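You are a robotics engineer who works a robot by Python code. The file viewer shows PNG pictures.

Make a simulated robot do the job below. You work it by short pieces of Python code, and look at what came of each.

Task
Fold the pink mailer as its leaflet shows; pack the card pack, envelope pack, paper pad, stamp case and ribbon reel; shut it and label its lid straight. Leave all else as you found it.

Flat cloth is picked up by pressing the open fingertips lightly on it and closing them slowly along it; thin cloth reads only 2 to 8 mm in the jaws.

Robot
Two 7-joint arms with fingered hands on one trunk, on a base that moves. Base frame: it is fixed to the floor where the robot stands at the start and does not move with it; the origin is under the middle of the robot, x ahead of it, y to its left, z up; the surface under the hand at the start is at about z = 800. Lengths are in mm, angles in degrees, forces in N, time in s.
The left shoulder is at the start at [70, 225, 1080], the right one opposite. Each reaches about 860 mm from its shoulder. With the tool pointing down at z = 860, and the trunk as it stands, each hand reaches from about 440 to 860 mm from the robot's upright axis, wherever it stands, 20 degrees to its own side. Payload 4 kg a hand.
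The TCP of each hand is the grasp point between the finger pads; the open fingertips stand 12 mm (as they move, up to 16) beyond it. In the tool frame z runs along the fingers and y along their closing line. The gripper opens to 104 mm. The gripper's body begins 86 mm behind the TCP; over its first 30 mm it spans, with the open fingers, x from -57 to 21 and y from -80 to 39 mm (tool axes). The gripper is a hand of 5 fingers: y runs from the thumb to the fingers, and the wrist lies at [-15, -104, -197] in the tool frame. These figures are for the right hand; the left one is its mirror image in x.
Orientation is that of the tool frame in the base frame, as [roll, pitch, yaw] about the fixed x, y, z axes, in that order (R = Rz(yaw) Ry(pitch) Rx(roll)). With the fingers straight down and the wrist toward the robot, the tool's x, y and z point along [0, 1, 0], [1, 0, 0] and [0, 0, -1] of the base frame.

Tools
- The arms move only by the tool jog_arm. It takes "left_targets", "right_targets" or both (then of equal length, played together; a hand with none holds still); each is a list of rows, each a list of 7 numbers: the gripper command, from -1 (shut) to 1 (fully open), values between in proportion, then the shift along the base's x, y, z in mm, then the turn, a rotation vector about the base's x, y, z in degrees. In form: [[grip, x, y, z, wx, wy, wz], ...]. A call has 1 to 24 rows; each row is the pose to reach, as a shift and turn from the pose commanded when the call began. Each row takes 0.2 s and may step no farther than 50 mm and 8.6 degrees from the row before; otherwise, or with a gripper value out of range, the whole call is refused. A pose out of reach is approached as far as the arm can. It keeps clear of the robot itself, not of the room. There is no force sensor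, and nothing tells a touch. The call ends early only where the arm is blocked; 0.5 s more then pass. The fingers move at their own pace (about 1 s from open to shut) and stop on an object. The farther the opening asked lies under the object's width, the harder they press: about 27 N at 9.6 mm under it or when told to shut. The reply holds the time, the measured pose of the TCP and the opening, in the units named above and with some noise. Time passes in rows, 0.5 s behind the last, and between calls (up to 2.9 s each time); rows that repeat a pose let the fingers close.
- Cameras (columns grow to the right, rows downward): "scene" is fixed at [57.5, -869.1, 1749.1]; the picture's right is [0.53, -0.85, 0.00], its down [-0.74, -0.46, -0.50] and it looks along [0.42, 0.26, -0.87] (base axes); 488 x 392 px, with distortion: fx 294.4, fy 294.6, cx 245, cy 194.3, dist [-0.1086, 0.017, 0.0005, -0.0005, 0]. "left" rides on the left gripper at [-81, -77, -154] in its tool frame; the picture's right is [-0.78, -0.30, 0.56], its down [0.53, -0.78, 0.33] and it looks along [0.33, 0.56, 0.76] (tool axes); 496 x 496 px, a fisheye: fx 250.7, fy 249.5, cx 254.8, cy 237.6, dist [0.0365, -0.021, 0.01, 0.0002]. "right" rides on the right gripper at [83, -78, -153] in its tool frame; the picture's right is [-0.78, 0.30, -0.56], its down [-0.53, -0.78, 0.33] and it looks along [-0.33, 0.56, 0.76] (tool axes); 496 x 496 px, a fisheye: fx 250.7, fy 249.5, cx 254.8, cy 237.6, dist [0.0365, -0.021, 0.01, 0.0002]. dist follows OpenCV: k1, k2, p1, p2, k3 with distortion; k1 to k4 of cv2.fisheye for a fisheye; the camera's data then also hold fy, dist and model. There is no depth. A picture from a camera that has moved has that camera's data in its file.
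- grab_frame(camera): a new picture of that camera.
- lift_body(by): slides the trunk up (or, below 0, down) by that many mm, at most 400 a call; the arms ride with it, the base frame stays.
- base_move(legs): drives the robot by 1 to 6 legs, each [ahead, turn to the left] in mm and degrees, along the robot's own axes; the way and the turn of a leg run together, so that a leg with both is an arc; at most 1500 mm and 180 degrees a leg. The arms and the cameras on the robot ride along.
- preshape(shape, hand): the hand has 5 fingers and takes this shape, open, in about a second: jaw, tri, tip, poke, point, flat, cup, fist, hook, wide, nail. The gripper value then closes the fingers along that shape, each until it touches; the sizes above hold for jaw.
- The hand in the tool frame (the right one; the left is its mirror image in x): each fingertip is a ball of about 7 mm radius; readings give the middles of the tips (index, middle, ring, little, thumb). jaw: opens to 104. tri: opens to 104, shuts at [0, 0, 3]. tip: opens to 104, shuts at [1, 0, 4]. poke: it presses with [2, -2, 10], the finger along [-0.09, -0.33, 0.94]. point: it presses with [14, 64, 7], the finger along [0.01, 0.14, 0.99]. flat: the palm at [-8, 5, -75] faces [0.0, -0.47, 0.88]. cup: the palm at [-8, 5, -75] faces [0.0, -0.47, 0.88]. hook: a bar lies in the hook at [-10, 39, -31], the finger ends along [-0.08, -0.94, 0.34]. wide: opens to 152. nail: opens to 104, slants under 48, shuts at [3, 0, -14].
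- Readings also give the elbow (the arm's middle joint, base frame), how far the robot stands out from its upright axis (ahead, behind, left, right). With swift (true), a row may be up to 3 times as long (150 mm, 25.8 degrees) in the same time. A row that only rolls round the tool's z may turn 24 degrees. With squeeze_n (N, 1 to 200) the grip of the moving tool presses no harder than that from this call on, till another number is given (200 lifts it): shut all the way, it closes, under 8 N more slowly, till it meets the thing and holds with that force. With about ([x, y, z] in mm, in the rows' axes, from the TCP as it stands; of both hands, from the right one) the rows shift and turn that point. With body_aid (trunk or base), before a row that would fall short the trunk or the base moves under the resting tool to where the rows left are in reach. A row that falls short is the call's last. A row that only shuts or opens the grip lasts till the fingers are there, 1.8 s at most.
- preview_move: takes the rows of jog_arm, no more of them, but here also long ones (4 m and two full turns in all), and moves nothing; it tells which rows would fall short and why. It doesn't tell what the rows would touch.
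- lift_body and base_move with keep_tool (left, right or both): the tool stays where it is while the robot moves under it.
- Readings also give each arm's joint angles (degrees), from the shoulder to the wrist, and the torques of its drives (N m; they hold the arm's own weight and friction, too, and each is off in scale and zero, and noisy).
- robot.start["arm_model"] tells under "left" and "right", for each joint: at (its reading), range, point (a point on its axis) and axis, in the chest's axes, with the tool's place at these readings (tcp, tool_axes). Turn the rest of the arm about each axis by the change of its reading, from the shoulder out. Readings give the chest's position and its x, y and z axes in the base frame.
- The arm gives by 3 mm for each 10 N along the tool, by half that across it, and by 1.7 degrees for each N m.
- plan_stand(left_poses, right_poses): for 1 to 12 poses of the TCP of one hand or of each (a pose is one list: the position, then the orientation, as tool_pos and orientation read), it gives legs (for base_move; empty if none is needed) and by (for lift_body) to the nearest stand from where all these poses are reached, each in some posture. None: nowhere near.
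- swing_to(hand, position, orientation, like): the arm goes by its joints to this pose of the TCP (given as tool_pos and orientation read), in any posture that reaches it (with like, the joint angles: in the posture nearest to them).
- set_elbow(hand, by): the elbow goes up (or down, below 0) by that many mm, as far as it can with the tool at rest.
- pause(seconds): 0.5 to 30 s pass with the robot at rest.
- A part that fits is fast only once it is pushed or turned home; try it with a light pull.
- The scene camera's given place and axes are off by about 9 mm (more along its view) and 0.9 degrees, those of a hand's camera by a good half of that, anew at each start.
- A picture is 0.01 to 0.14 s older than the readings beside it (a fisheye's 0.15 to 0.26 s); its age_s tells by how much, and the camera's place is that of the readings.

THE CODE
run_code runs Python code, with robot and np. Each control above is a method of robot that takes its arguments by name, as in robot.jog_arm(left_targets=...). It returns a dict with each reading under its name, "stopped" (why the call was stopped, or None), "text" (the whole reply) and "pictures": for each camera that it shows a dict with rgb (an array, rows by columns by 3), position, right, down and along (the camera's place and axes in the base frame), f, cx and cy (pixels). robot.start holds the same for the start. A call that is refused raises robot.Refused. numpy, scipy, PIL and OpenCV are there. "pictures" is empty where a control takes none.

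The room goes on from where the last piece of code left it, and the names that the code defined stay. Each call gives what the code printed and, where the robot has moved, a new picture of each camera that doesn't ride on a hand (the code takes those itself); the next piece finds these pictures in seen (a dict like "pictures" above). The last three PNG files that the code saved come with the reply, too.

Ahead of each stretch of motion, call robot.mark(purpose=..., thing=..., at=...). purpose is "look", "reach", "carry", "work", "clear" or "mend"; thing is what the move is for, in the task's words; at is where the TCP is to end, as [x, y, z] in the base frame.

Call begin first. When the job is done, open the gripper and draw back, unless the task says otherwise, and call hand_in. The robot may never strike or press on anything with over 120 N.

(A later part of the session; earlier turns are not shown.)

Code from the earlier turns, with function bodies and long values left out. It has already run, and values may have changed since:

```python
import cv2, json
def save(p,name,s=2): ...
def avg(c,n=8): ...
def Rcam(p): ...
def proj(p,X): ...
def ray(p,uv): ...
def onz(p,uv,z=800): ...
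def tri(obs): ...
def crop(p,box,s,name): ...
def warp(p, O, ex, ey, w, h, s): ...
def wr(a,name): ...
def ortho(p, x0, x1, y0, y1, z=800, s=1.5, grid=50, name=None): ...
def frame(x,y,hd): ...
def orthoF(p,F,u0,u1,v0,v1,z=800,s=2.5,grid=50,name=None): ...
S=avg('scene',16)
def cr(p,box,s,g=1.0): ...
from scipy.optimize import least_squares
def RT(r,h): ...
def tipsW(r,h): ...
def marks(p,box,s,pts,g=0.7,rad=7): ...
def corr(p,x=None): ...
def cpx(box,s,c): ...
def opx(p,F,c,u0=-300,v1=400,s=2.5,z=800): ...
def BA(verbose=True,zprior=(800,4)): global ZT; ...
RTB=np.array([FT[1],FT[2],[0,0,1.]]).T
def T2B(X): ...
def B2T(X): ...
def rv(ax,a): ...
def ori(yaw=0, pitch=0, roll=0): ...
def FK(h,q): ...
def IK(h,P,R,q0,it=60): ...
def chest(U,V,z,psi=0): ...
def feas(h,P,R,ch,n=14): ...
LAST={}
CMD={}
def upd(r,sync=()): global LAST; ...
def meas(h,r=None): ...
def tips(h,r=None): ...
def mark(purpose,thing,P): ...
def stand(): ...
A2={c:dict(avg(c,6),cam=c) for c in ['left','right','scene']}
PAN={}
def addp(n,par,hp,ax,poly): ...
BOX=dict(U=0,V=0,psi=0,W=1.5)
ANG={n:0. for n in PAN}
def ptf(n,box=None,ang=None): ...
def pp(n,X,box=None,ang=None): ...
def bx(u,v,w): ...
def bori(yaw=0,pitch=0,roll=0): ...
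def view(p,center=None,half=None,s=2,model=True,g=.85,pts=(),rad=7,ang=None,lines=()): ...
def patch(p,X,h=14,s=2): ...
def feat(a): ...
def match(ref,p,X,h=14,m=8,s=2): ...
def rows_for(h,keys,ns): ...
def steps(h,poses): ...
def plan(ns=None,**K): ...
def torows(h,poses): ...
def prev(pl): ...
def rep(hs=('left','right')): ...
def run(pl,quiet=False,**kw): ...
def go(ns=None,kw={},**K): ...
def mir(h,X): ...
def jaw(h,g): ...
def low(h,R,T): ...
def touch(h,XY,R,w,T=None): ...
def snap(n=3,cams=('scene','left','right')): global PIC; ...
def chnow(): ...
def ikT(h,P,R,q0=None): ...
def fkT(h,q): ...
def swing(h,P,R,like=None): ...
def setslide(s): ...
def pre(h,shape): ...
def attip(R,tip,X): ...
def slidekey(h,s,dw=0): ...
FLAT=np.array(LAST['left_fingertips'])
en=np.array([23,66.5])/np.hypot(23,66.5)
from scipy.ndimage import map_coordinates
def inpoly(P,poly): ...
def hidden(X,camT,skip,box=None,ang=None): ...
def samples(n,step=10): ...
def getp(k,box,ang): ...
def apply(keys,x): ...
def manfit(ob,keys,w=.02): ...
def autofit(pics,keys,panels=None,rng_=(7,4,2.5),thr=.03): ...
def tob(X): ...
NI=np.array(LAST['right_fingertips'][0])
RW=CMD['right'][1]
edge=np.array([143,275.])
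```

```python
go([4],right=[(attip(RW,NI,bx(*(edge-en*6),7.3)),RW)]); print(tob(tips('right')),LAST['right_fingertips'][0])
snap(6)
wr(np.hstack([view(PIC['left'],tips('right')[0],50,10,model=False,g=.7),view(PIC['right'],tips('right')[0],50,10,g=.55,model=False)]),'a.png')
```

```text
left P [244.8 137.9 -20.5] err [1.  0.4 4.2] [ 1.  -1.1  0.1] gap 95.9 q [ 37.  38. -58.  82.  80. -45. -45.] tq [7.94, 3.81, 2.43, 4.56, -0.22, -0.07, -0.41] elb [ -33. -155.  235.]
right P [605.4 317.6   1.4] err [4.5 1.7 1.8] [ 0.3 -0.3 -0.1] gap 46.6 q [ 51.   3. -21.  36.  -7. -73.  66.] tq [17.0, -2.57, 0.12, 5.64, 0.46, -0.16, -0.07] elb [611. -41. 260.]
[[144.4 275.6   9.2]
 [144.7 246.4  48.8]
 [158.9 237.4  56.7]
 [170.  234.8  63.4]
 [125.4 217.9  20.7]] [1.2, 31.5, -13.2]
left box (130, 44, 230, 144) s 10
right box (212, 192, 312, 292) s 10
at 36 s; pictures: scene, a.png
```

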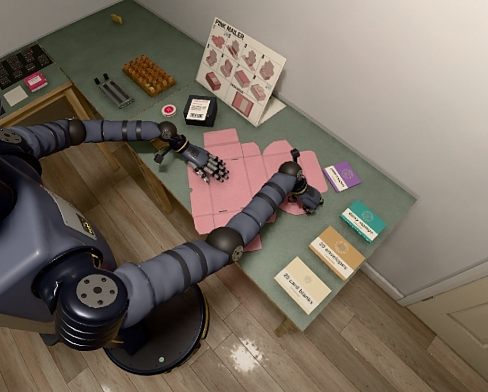

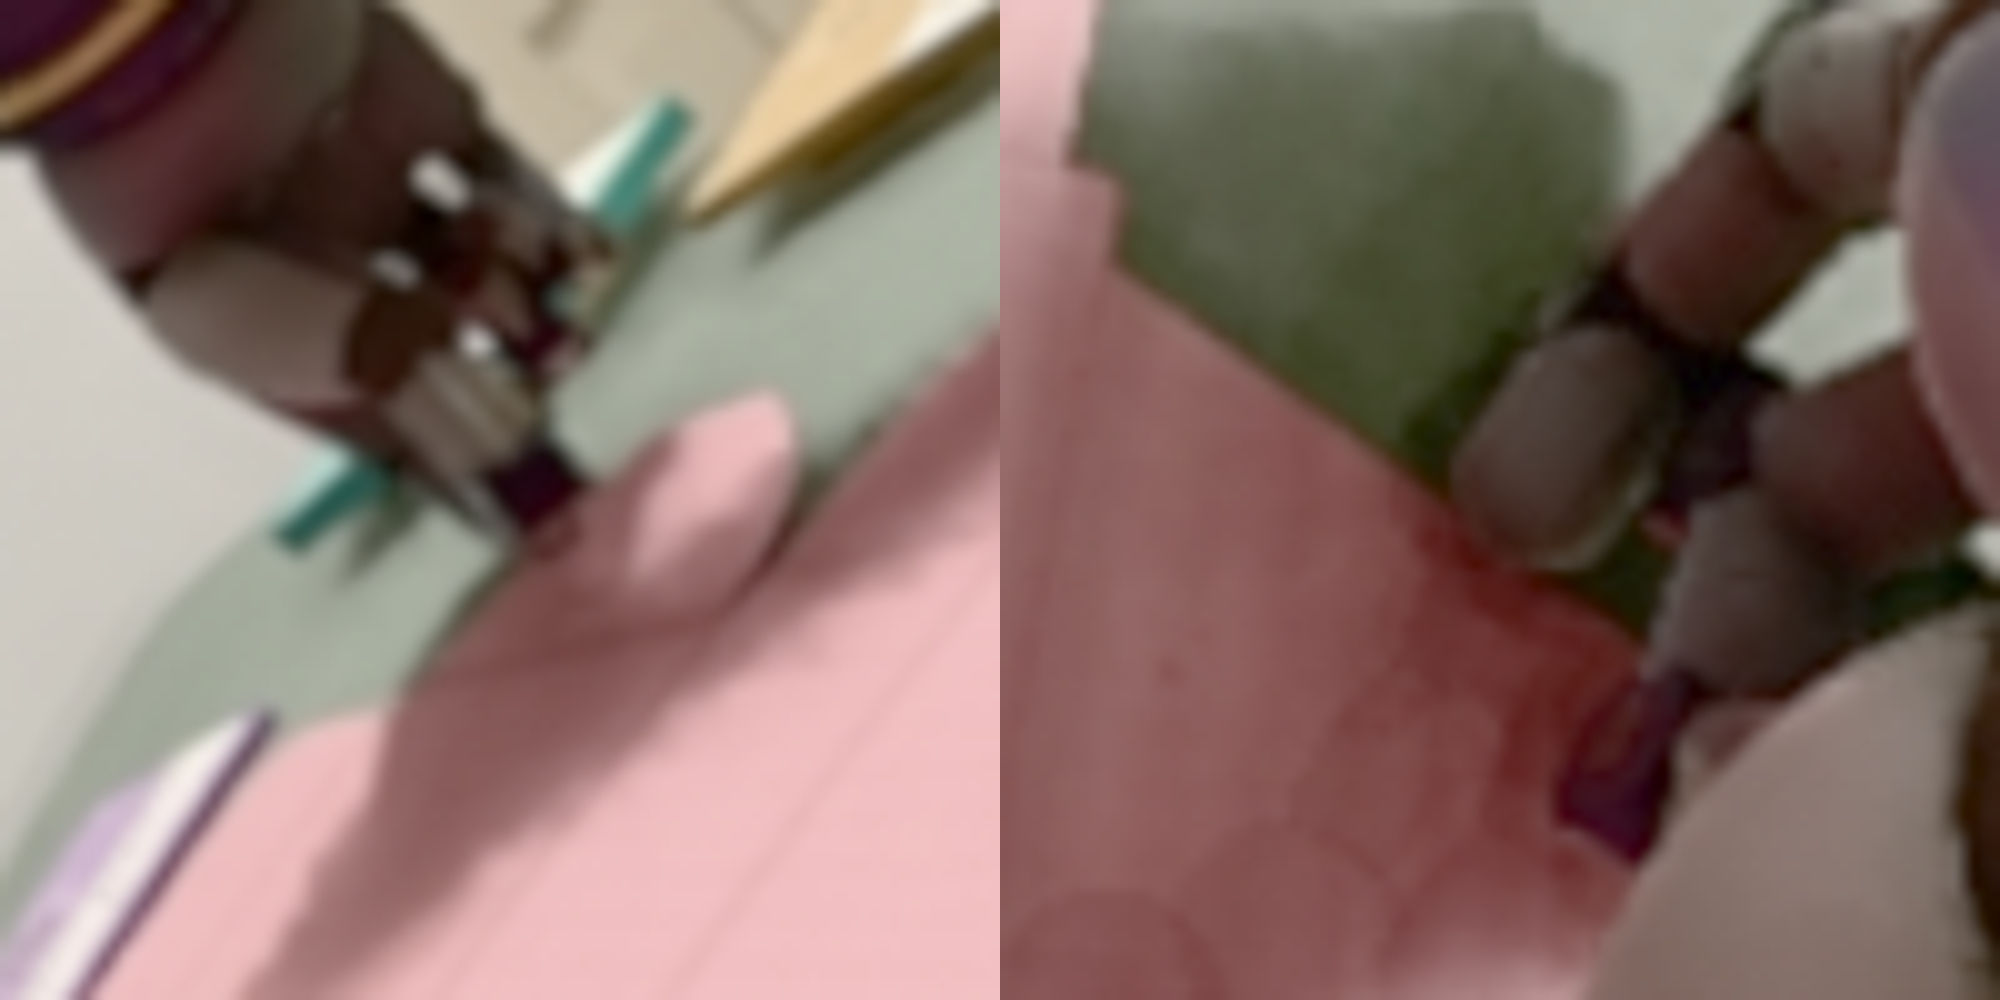

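```python
def arcB(th,r=197,u=142,off=8.5): return bx(u,74+r*np.cos(np.radians(th)),1+r*np.sin(np.radians(th))+off)
mark('work','pink mailer',attip(RW,NI,arcB(18)))
go([3,3,3],right=[(attip(RW,NI,arcB(t,r)),RW) for t,r in((2.5,196),(9,196),(18,196))]); print(tob(tips('right')),LAST['right_fingertips'][0])
snap(4)
wr(np.hstack([view(PIC['left'],(200,150),125,4,model=False,g=.7),view(PIC['right'],s=2,g=.7,model=False)[:992].repeat(1,0)[:992]] ) if False else np.hstack([view(PIC['left'],(200,124),124,4,model=False,g=.7),view(PIC['right'],s=2,g=.7,model=False)]),'a.png')
```

```text
left P [243.8 137.6 -22.5] err [-0.1  0.1  2.2] [ 0.9 -1.   0. ] gap 95.9 q [ 37.  38. -58.  82.  80. -45. -45.] tq [8.63, 3.51, 3.08, 4.81, -0.18, 0.17, -0.41] elb [ -31. -153.  238.]
right P [595.5 306.5  61.6] err [-1.5 -1.2 -0.8] [ 0.2 -0.1 -0.1] gap 44.3 q [ 49.   4. -20.  52.  -6. -86.  64.] tq [17.32, 0.86, 1.2, 6.45, -0.46, 0.04, -0.07] elb [622. -49. 249.]
[[141.7 258.9  70.6]
 [142.3 231.9 109. ]
 [156.6 222.9 116.8]
 [167.6 220.4 123.5]
 [122.9 203.4  80.9]] [0.7, 29.2, -14.2]
left box (76, 0, 324, 248) s 4
right box (0, 0, 496, 496) s 2
at 39 s; pictures: scene, a.png
```

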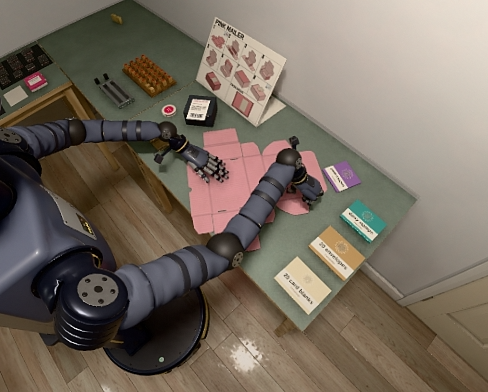

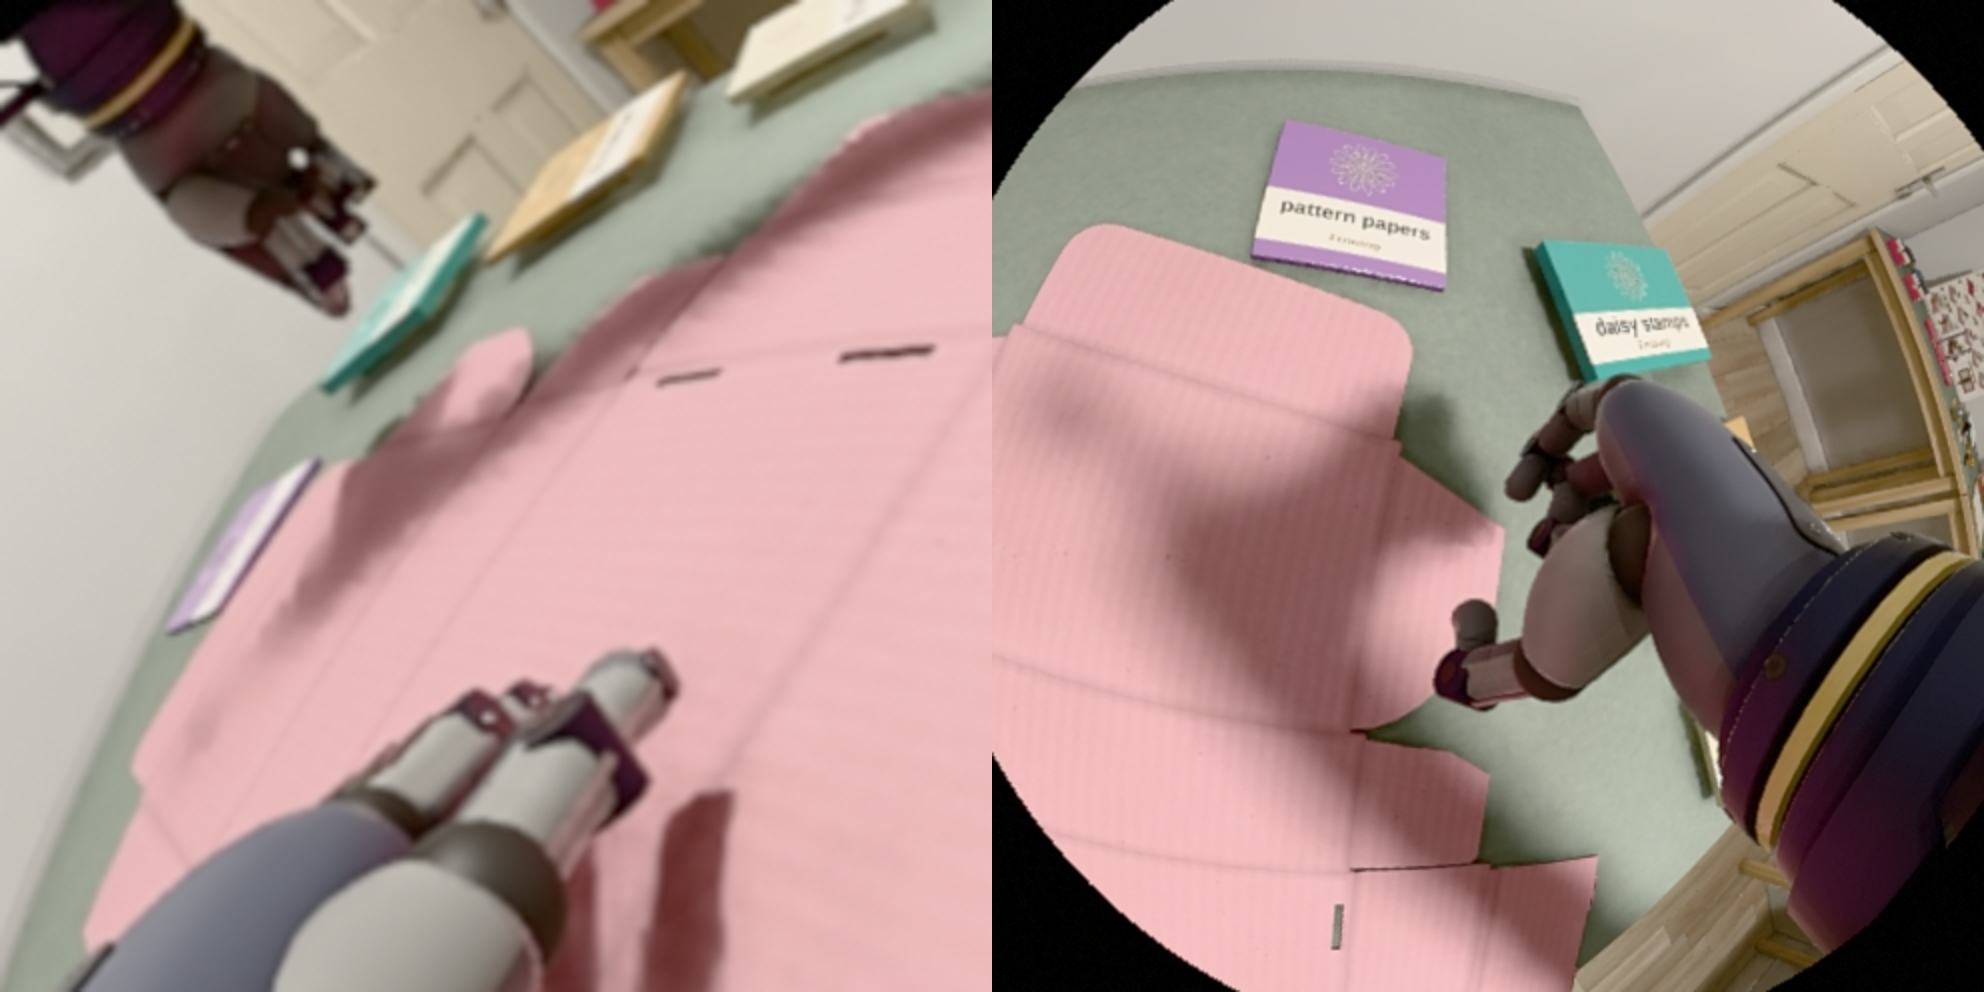

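```python
autofit([PIC[c] for c in('scene','left','right')],['U','V','psi'])
for c in('scene','right'): autofit([PIC[c]],['U','V','psi'])
autofit([PIC[c] for c in('scene','left','right')],['U','V','psi','B','lid','wR','tuck'])
```

```text
{'U': 357.2, 'V': 178.9, 'psi': -32.8} bias [-0.  -0.   2.2] 418 med 0.24
{'U': 356.9, 'V': 178.7, 'psi': -32.9} bias [0.] 172 med 0.18
{'U': 358.5, 'V': 179.3, 'psi': -33.1} bias [1.3] 90 med 0.36
{'U': 357.2, 'V': 178.9, 'psi': -32.8, 'B': 0.1, 'lid': -0.3, 'wR': 0.4, 'tuck': 0.4} bias [ 0.  -0.   2.1] 425 med 0.25
at 39 s; pictures: none, as the robot has not moved
```

```python
BOX.update(U=357.2,V=178.9,psi=-32.8)
for n in ANG: ANG[n]=0.
MCP=np.array([[10,26,-76],[-8,27,-79],[-27,26,-76],[-45,22,-74.]]); FL=[(45,44),(48,47),(45,44),(37,35)]
def handpts(h,P,R,T,arm=None):
    # T tips in that hand's tool frame -> spheres (centres, radii, labels)
    T=mir(h,T); C=[];Ra=[];Lb=[]
    def cap(a,b,r1,r2,l):
        a=np.array(a,float);b=np.array(b,float); n=max(2,int(np.linalg.norm(b-a)/6)+1)
        for s in np.linspace(0,1,n): C.append(a+(b-a)*s); Ra.append(r1+(r2-r1)*s); Lb.append(l)
    def two(a,b,l1,l2,side):
        d=b-a; L_=np.linalg.norm(d); e=d/L_; x=np.clip((l1*l1-l2*l2+L_*L_)/(2*L_),-l1,l1) if L_<l1+l2 else L_*l1/(l1+l2)
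        hh=np.sqrt(max(l1*l1-x*x,0)) if L_<l1+l2 else 0; n=np.array([0,e[2],-e[1]])*side; return a+e*x+n/np.linalg.norm(n)*hh
    cap((-15,-104,-197),(-15,-68,-149),46,42,'wrist')
    for i in range(4):
        cap((-15+(MCP[i,0]+17)*.6,-45,-128),MCP[i],22,13,'palm')
        m=two(MCP[i],T[i],*FL[i],1); cap(MCP[i],m,10,10,'f%d'%i); cap(m,T[i],10,7,'f%d'%i)
    a=np.array([6,-32,-98.]); m=two(a,T[4],54,50,-1); cap(a,m,18,13,'th'); cap(m,T[4],10,7,'th')
    cap((86,-83,-160),(92,-92,-172),20,22,'cam'); cap((88,-88,-168),(20,-88,-172),9,9,'cam')
    return np.array(P)+mir(h,np.array(C))@R.T,np.array(Ra),np.array(Lb)
def pdist(X,n,box=None,ang=None):
    R,t=ptf(n,box,ang); a=(X-t)@R; poly=PAN[n]['poly']; d=np.full(len(X),1e9)
    for i in range(len(poly)):
        p,q=poly[i],poly[(i+1)%len(poly)]; s=np.clip((a-p)@(q-p)/((q-p)@(q-p)),0,1); d=np.minimum(d,np.linalg.norm(a-p-s[:,None]*(q-p),axis=1))
    return np.where(inpoly(a,poly),np.abs(a[:,2]),d)-.75
OBST={'table':([-900,0,-70],[903,660,0]),'disp':([-110,250,0],[100,450,76]),'stand':([-22,72,0],[55,152,12]),'leaf':([-200,455,0],[240,650,270]),'card':([727,42,0],[883,153,20]),'env':([733,205,0],[898,320,20]),'stamp':([738,372,0],[882,478,25])}
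def clear(h,P,R,T,ang=None,box=None,other=None,lim=6):
    X,r,l=handpts(h,P,R,T); out={}
    def add(nm,d):
        for lab in set(l[d<lim]): out[nm+':'+lab]=round(float(d[l==lab].min()),1)
    for n in PAN: add(n,pdist(X,n,box,ang)-r)
    for n,(a,b) in OBST.items(): add(n,np.linalg.norm(np.maximum(np.maximum(np.array(a)-X,X-np.array(b)),0),axis=1)-r)
    if other is not None:
        X2,r2,l2=other; d=(np.linalg.norm(X[:,None]-X2[None],axis=2)-r[:,None]-r2[None]).min(1); out['hands']=round(float(d.min())),str(l[d.argmin()])
    return out
def nowpts(h): return handpts(h,*meas(h),np.array(LAST[h+'_fingertips']))
def showhand(p,h,**k):
    X,r,l=nowpts(h); a=view(p,**k); return a
FLATR=mir('left',FLAT)
RRh=bori(90,-30,0); PRh=attip(RRh,FLATR[1],bx(72,38,9-3.5))
print(clear('right',PRh,RRh,FLATR))
oth=handpts('right',PRh,RRh,FLATR)
g=.35; TJ=jaw('left',g)
def fw(th,r,u,off=7.5):
    t=np.radians(th); return bx(u,-74-r*np.cos(t)-off*np.sin(t),1+r*np.sin(t)-off*np.cos(t))
KF=[(bx(124,-172,-14),bori(-20,60),0),(bx(131,-141,-16),bori(-20,60),0),(bx(131,-141,10),bori(-20,60),14),(fw(23,64,112),bori(-18,60),23),(fw(36,58,88),bori(-14,57),36),(fw(60,55,50),bori(-7,38),60),(fw(88,52,15),bori(0,14),88),(fw(106,52,0),bori(0,5),106)]
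for X,R,th in KF:
    print(th,X,clear('left',attip(R,TJ[4],X),R,TJ,dict(ANG,F=th),other=oth),clear('right',PRh,RRh,FLATR,dict(ANG,F=th)))
KL=[(attip(R,TJ[4],X),R,g) for X,R,th in KF]
P0l,R0l=CMD['left']
pl=plan([2,4,6,3]+[2]*7,left=[(P0l+[-5,-15,45],R0l,1),(KL[0][0]+[-60,10,110],bori(-20,35),g),(KL[0][0]+[-5,-5,25],KL[0][1],g)]+KL)
prev(pl)
pl=plan([5,4],right=[(PRh+[20,0,60],bori(50,-20),1),(PRh,RRh,1)]);prev(pl)
X,r,l=nowpts('right')
a=view(PIC['left'],(150,100),100,5,model=False,g=.7); q=corr(PIC['left'])
for x,rr in zip(X[::2],r[::2]):
    c=(proj(q,T2B(x))-[50,0]+.5)*5; cv2.circle(a,(int(c[0]),int(c[1])),int(rr/np.linalg.norm(T2B(x)-q['position'])*250*5),(0,255,0),1)
wr(a,'a.png')
```

```text
{'base:f2': 4.3, 'base:f0': 5.7, 'base:f1': -3.8, 'table:f1': -1.5}
0 [368.3 -32.8 -14. ] {'hands': (98, 'f2')} {'base:f2': 4.3, 'base:f0': 5.7, 'base:f1': -3.8, 'table:f1': -1.5}
0 [390.9 -10.6 -16. ] {'eFR:th': 5.8, 'table:th': 3.6, 'hands': (68, 'f2')} {'base:f2': 4.3, 'base:f0': 5.7, 'base:f1': -3.8, 'table:f1': -1.5}
14 [390.9 -10.6  10. ] {'eFR:th': -1.0, 'hands': (73, 'f2')} {'base:f2': 4.3, 'base:f0': 5.7, 'base:f1': -3.8, 'table:f1': -1.5}
23 [377.8   4.   19.1] {'F:th': -0.3, 'eFR:th': 0.1, 'hands': (71, 'f2')} {'base:f2': 4.3, 'base:f0': 5.7, 'base:f1': -3.8, 'table:f1': -1.5}
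36 [363.3  25.9  29. ] {'F:th': 0.2, 'hands': (64, 'f1')} {'base:f2': 4.3, 'base:f0': 5.7, 'base:f1': -3.8, 'table:f1': -1.5}
60 [340.7  61.   44.9] {'F:th': -0.0, 'hands': (49, 'f0')} {'base:f2': 4.3, 'base:f0': 5.7, 'base:f1': -3.8, 'table:f1': -1.5}
88 [324.7 100.7  52.7] {'F:th': -0.2, 'hands': (53, 'f0')} {'base:f2': 4.3, 'base:f0': 5.7, 'base:f1': -3.8, 'table:f1': -1.5}
106 [321.  122.7  53.1] {'F:th': -0.4, 'hands': (59, 'cam')} {'base:f2': 4.3, 'base:f0': 5.7, 'base:f1': -3.8, 'table:f1': -1.5}
34 rows: every row is in reach
left fingertips at the last pose, as now bent (base frame): [[551.0, -567.0, 891.0], [575.0, -559.0, 888.0], [585.0, -539.0, 892.0], [586.0, -507.0, 902.0], [502.0, -556.0, 911.0]]
16 rows: every row is in reach
right fingertips at the last pose, as now bent (base frame): [[426.0, -624.0, 839.0], [424.0, -639.0, 885.0], [435.0, -651.0, 893.0], [444.0, -657.0, 899.0], [388.0, -658.0, 869.0]]
left box (50, 0, 250, 200) s 5
at 39 s; pictures: scene, a.png
```

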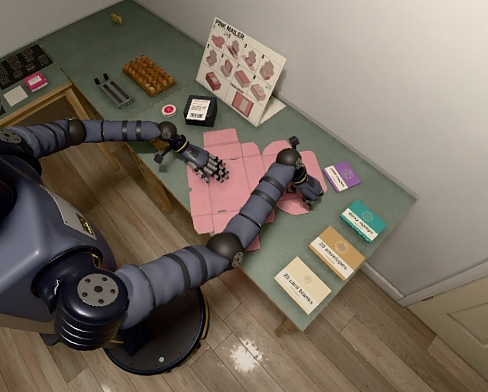

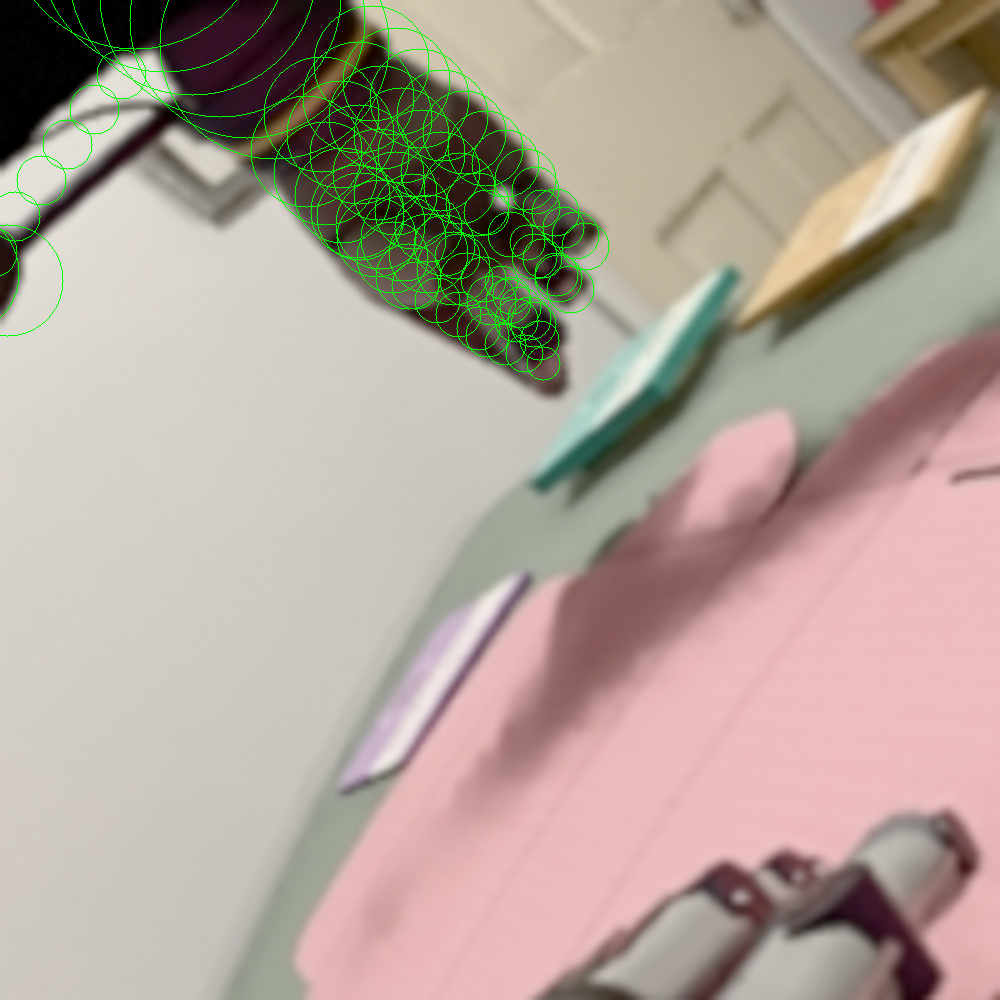

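```python
RRh=bori(100,-30,0); PRh=attip(RRh,FLATR[1],bx(72,20,9-6))
mark('reach','pink mailer',KL[1][0])
pl=plan([2,6],left=[(P0l+[-5,-15,40],R0l,1),(KL[0][0]+[-60,20,110],bori(-20,35),1)],right=[(CMD['right'][0]+[0,-30,10],bori(5,-12),0),(PRh+[15,-5,60],bori(70,-25),1)])
prev(pl); run(pl,quiet=True); pre('right','flat'); pre('left','jaw')
pl=plan([5,2,3],left=[(KL[0][0]+[-5,-5,22],KL[0][1],g),KL[0],KL[1]],right=[(PRh+[0,0,18],RRh,1),(PRh+[0,0,5],RRh,1),(PRh,RRh,1)])
prev(pl); run(pl); print(tob(tips('left')),tips('left')[4],tob(tips('right')),LAST['left_fingertips'])
snap()
wr(np.hstack([view(PIC['left'],s=2,pts=tips('left')),view(PIC['right'],s=2,pts=tips('left'))]),'a.png')
```

```text
14 rows: every row is in reach
left fingertips at the last pose, as now bent (base frame): [[362.0, -493.0, 1009.0], [387.0, -494.0, 1011.0], [403.0, -478.0, 1010.0], [415.0, -446.0, 1007.0], [318.0, -462.0, 1005.0]]
right fingertips at the last pose, as now bent (base frame): [[423.0, -647.0, 899.0], [413.0, -661.0, 944.0], [419.0, -677.0, 952.0], [425.0, -686.0, 959.0], [374.0, -667.0, 925.0]]
[[11.4, 92.4, -19.9], [-10.7, 103.2, -16.2], [-32.3, 91.0, -18.1], [-55.9, 66.4, -27.8], [49.1, 50.8, -43.6]] 0.0
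[[-5.5, 58.6, 3.1], [10.4, 64.1, 2.6], [28.2, 62.5, -1.3], [43.8, 59.6, -20.7], [-10.6, -51.2, 3.9]] 99.2
10 rows: every row is in reach
left fingertips at the last pose, as now bent (base frame): [[335.0, -541.0, 871.0], [352.0, -537.0, 876.0], [366.0, -527.0, 877.0], [374.0, -503.0, 884.0], [312.0, -492.0, 775.0]]
right fingertips at the last pose, as now bent (base frame): [[449.0, -567.0, 811.0], [473.0, -573.0, 802.0], [488.0, -590.0, 811.0], [497.0, -615.0, 833.0], [414.0, -565.0, 852.0]]
left P [405.1   0.3  23.1] err [-1.1 -0.8  1.2] [-0.  -0.1  0.1] gap 72.3 q [  4.  32. -60.  93.  24.  29.  -3.] tq [3.25, 1.65, 2.1, 8.59, -0.14, 1.24, -0.37] elb [  -5. -294.  164.]
right P [519.6 109.2  41.7] err [0.1 1.8 2.7] [0.7 1.1 0.2] gap 0.0 q [ 34.  20. -39.  90.  40. -98. -27.] tq [10.24, 1.15, 2.17, 3.43, 0.0, 0.28, 0.02] elb [ 705. -118.  199.]
[[ 150.6 -103.2   56.9]
 [ 135.2  -98.    56.9]
 [ 118.8  -94.2   60. ]
 [ 100.3  -99.2   68.6]
 [ 131.1 -142.2  -15.8]] [390.4 -11.7 -15.8] [[ 85.    1.1  15.2]
 [ 71.4  21.4   7.2]
 [ 72.7  45.5  15.6]
 [ 82.7  68.9  37.8]
 [110.8 -23.6  55.6]] [[-5.7, 41.4, 4.3], [10.6, 41.3, 3.9], [27.3, 43.0, 0.7], [43.0, 45.0, -13.2], [-0.5, -43.2, 3.0]]
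left box (0, 0, 496, 496) s 2
right box (0, 0, 496, 496) s 2
at 47 s; pictures: scene, a.png
```

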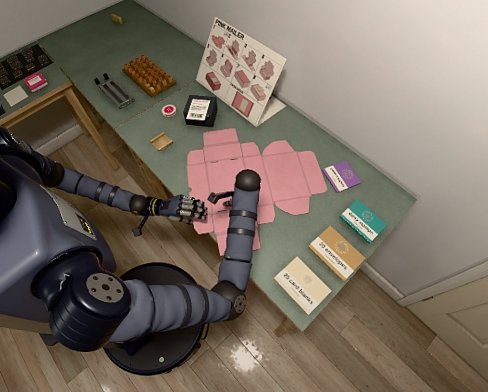

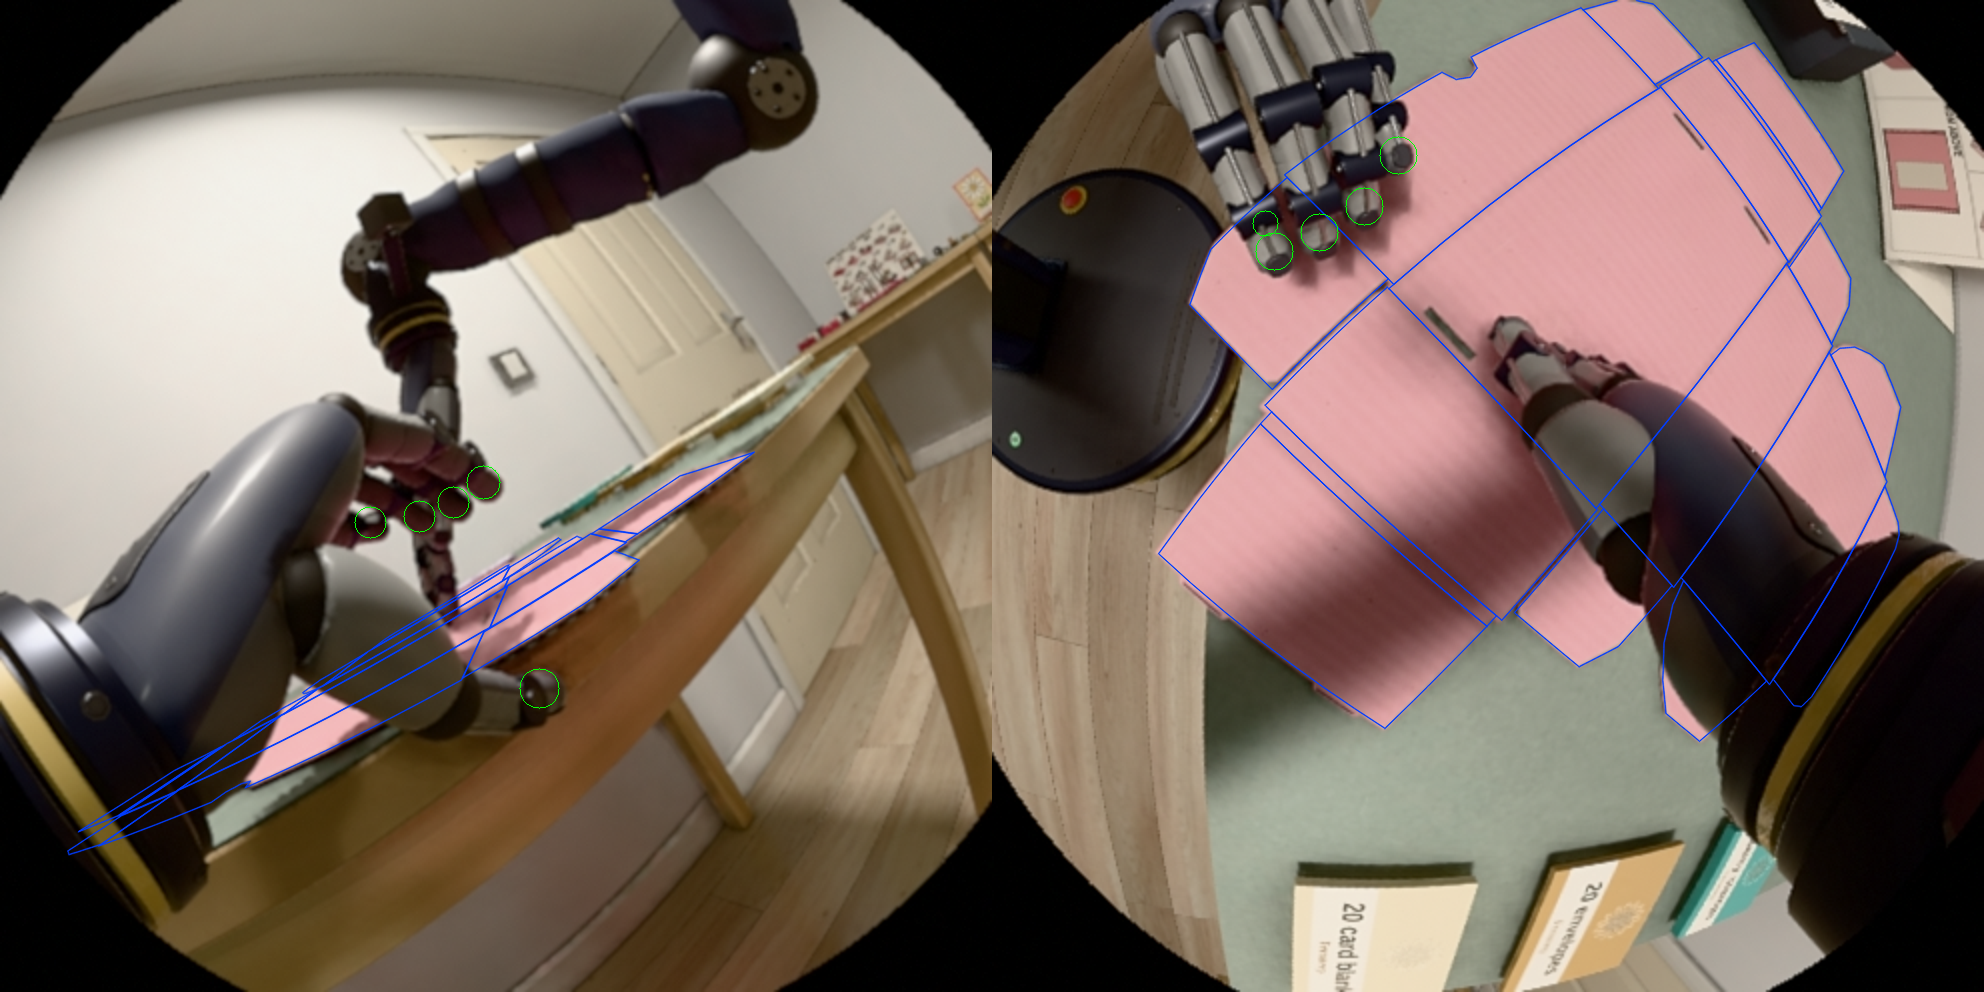

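```python
mark('work','pink mailer',KL[-1][0])
go([4,3,3],left=KL[2:5]); print(tob(tips('left'))[4])
snap(); ANG['F']=36
wr(np.hstack([view(PIC['left'],s=2),view(PIC['right'],s=2)]),'a.png')
```

```text
left P [377.1  38.   66. ] err [-1.6 -2.4  0.1] [-0.1 -0.1  0.3] gap 73.0 q [  0.  33. -49. 104.  28.  16.  -6.] tq [6.03, 0.74, 4.75, 9.79, -0.22, 1.9, -0.55] elb [ -12. -309.  167.]
right P [515.4 111.8  43.7] err [-4.1  4.4  4.7] [ 1.5  1.8 -0.7] gap 0.0 q [ 34.  20. -39.  90.  40. -97. -27.] tq [6.9, 2.94, 0.62, 2.45, 0.21, -2.05, -0.25] elb [ 703. -121.  201.]
[  89.5 -128.8   27.7]
left box (0, 0, 496, 496) s 2
right box (0, 0, 496, 496) s 2
at 50 s; pictures: scene, a.png
```

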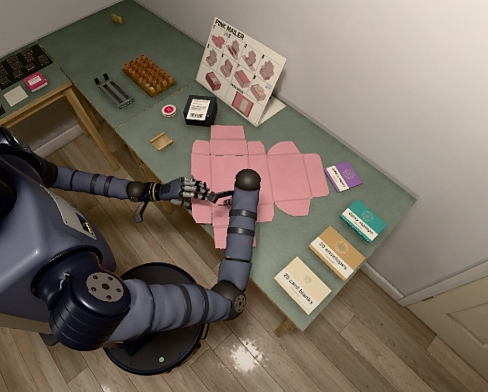

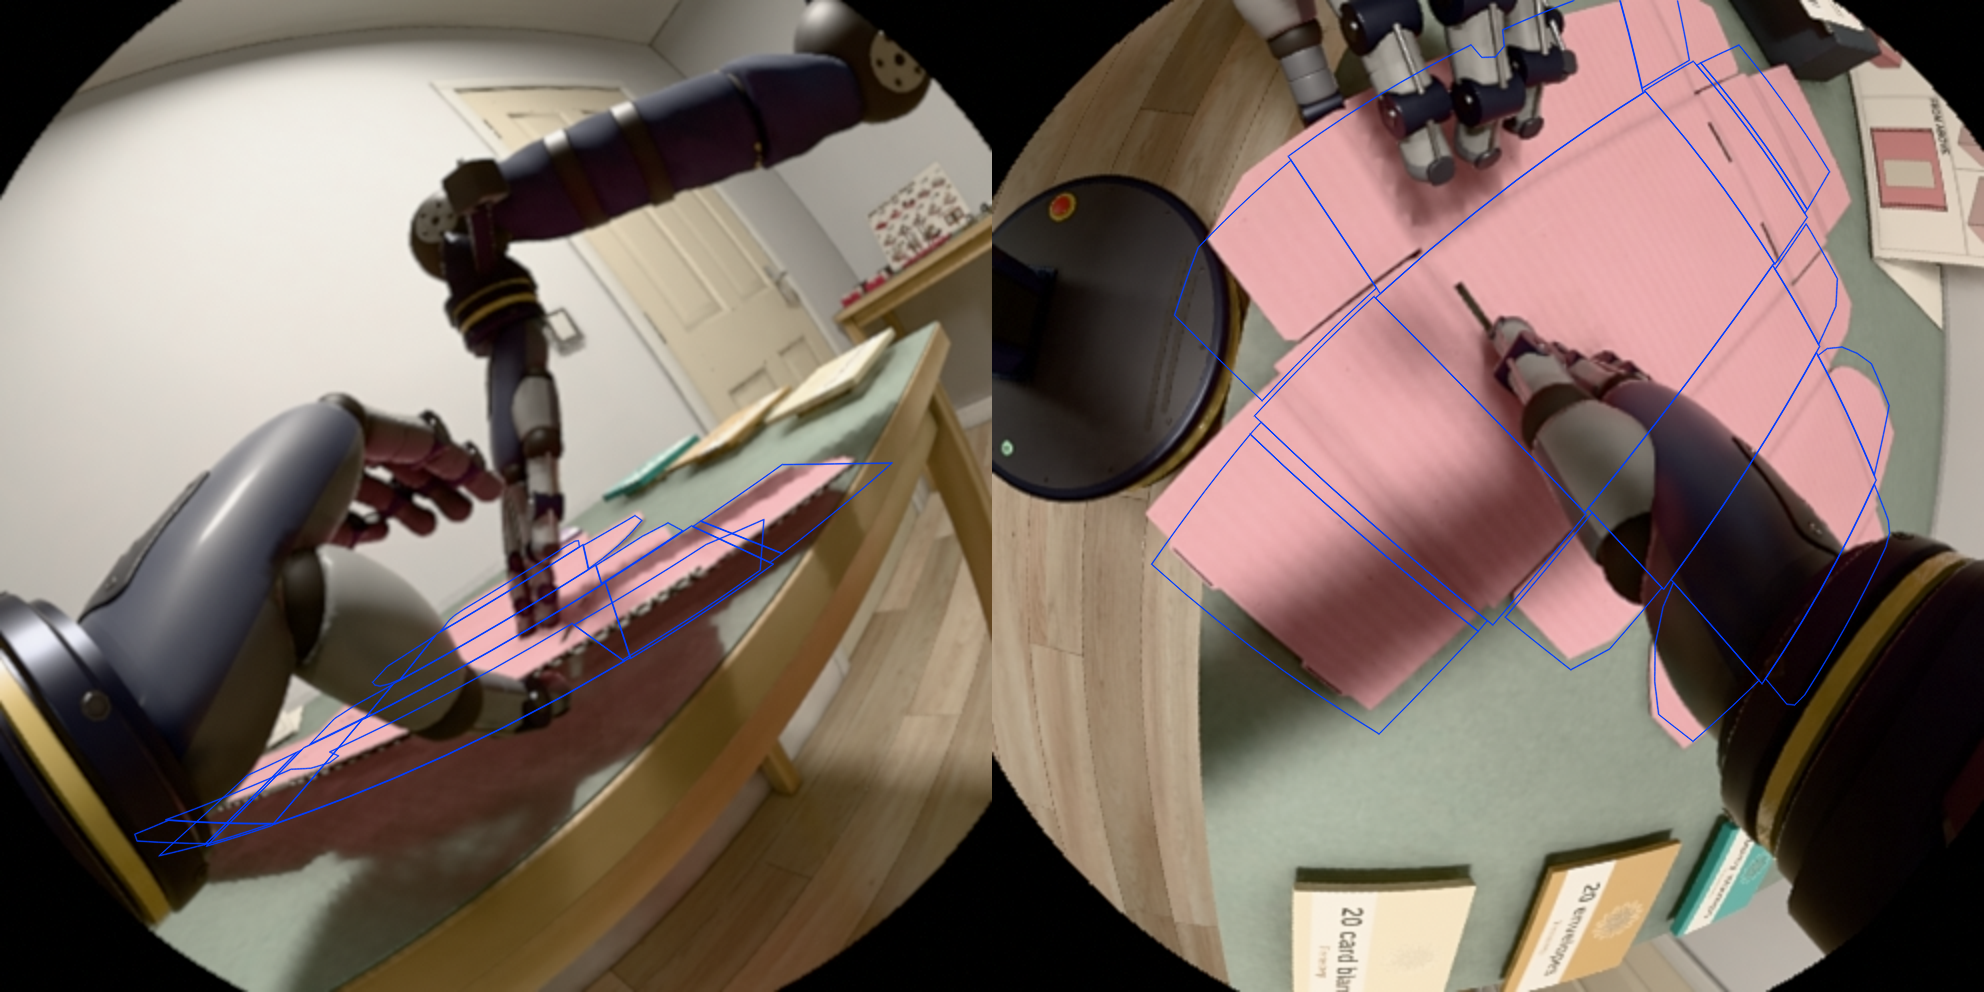

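```python
BOX.update(rx=0.,ry=0.)
def ptf(n,box=None,ang=None):
    box=box or BOX; ang=ang or ANG
    p=PAN[n]
    if p['par'] is None: return rv([0,0,1],box['psi'])@rv([1,0,0],box.get('rx',0))@rv([0,1,0],box.get('ry',0)),np.array([box['U'],box['V'],box['W']])
    R,t=ptf(p['par'],box,ang); Ri=rv(p['ax'],ang[n]); return R@Ri,t+R@(p['hp']-Ri@p['hp'])
def bx(u,v,w): return rv([0,0,1],BOX['psi'])@[u,v,w]+[BOX['U'],BOX['V'],0]
def tob(X): return (np.asarray(X)-[BOX['U'],BOX['V'],0])@rv([0,0,1],BOX['psi'])
snap(6); Rp=PIC['right']; Sp=PIC['scene']
h=lambda x,y:((x-992)/2-.5,y/2-.5)
ob=[(Rp,'iR',(271,-68),h(1146,514)),(Rp,'iR',(271,68),h(1369,708)),(Rp,'base',(115,-76),h(1420,252)),(Rp,'base',(109.3,-54),h(1458,286)),(Rp,'base',(-109.3,-39),h(1720,142)),(Rp,'eFR',(183,-131.5),h(1207,232)),(Rp,'eFR',(160,-144),h(1240,172)),(Rp,'iL',(-271,-68),h(1787,66)),(Rp,'iL',(-271,68),h(1851,201)),(Rp,'eBR',(183,131.5),h(1570,656)),(Rp,'wR',(171.5,264),h(1684,748)),(Sp,'iL',(-271,-68),(210.5,126)),(Sp,'iL',(-271,68),(242.5,125))]
ANG['F']=10
manfit(ob,['U','V','psi','W','rx','F','B'],w=.05)
autofit([PIC[c] for c in('scene','left','right')],['U','V','psi','W','rx','ry','F','B','lid','sR','sL','eFR'])
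wr(np.hstack([view(PIC['left'],s=2),view(PIC['right'],s=2)]),'a.png'); wr(view(Sp,(260,185),90,6),'b.png')
def jac(h,q,X):
    p,R,pts=fkT(h,q); o,Rc_=chnow(); axs=FK(h,q)[3]@Rc_.T; return np.cross(axs,(X-pts)/1000)
for hh,i,t0 in(('left',4,[3.25,1.65,2.1,8.59,-0.14,1.24,-0.37]),('right',1,[10.24,1.15,2.17,3.43,0,0.28,0.02])):
    J=jac(hh,LAST[hh+'_joint angles'],tips(hh)[i]); print(hh,np.linalg.lstsq(J,np.array(LAST[hh+'_joint torques'])-t0,rcond=None)[0])
print(tob(tips('right')),tob(tips('left'))[4])
```

```text
{'U': 350.5, 'V': 196.8, 'psi': -38.1, 'W': 10.9, 'rx': -7.0, 'F': 19.8, 'B': 7.5} [ 0.4 -0.8  0.1 -0.8 -0.4 -0.6  0.4 -1.1  0.7 -0.2  0.1  2.3  0.2  0.   0.4 -0.9  0.2 -0.3 -0.8  1.3 -0.3  0.3 -0.1 -1.6 -0.2 -0. ]
{'U': 351.1, 'V': 196.4, 'psi': -37.9, 'W': 9.8, 'rx': -6.3, 'ry': -0.2, 'F': 21.6, 'B': 6.2, 'lid': 0.4, 'sR': 0.2, 'sL': 0.6, 'eFR': 7.3} bias [0.1 0.1 0.3] 437 med 0.21
left box (0, 0, 496, 496) s 2
right box (0, 0, 496, 496) s 2
scene box (170, 95, 350, 275) s 6
left [0.3 4.7 2.9]
right [ 4.2 -7.  -0.5]
[[ 94.2  -0.5  18.8]
 [ 73.1  19.5  13.9]
 [ 78.6  42.8  19.5]
 [ 87.2  66.9  41.7]
 [122.5 -23.4  58.5]] [ 116.2 -130.4   27.7]
at 50 s; pictures: a.png, b.png
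```

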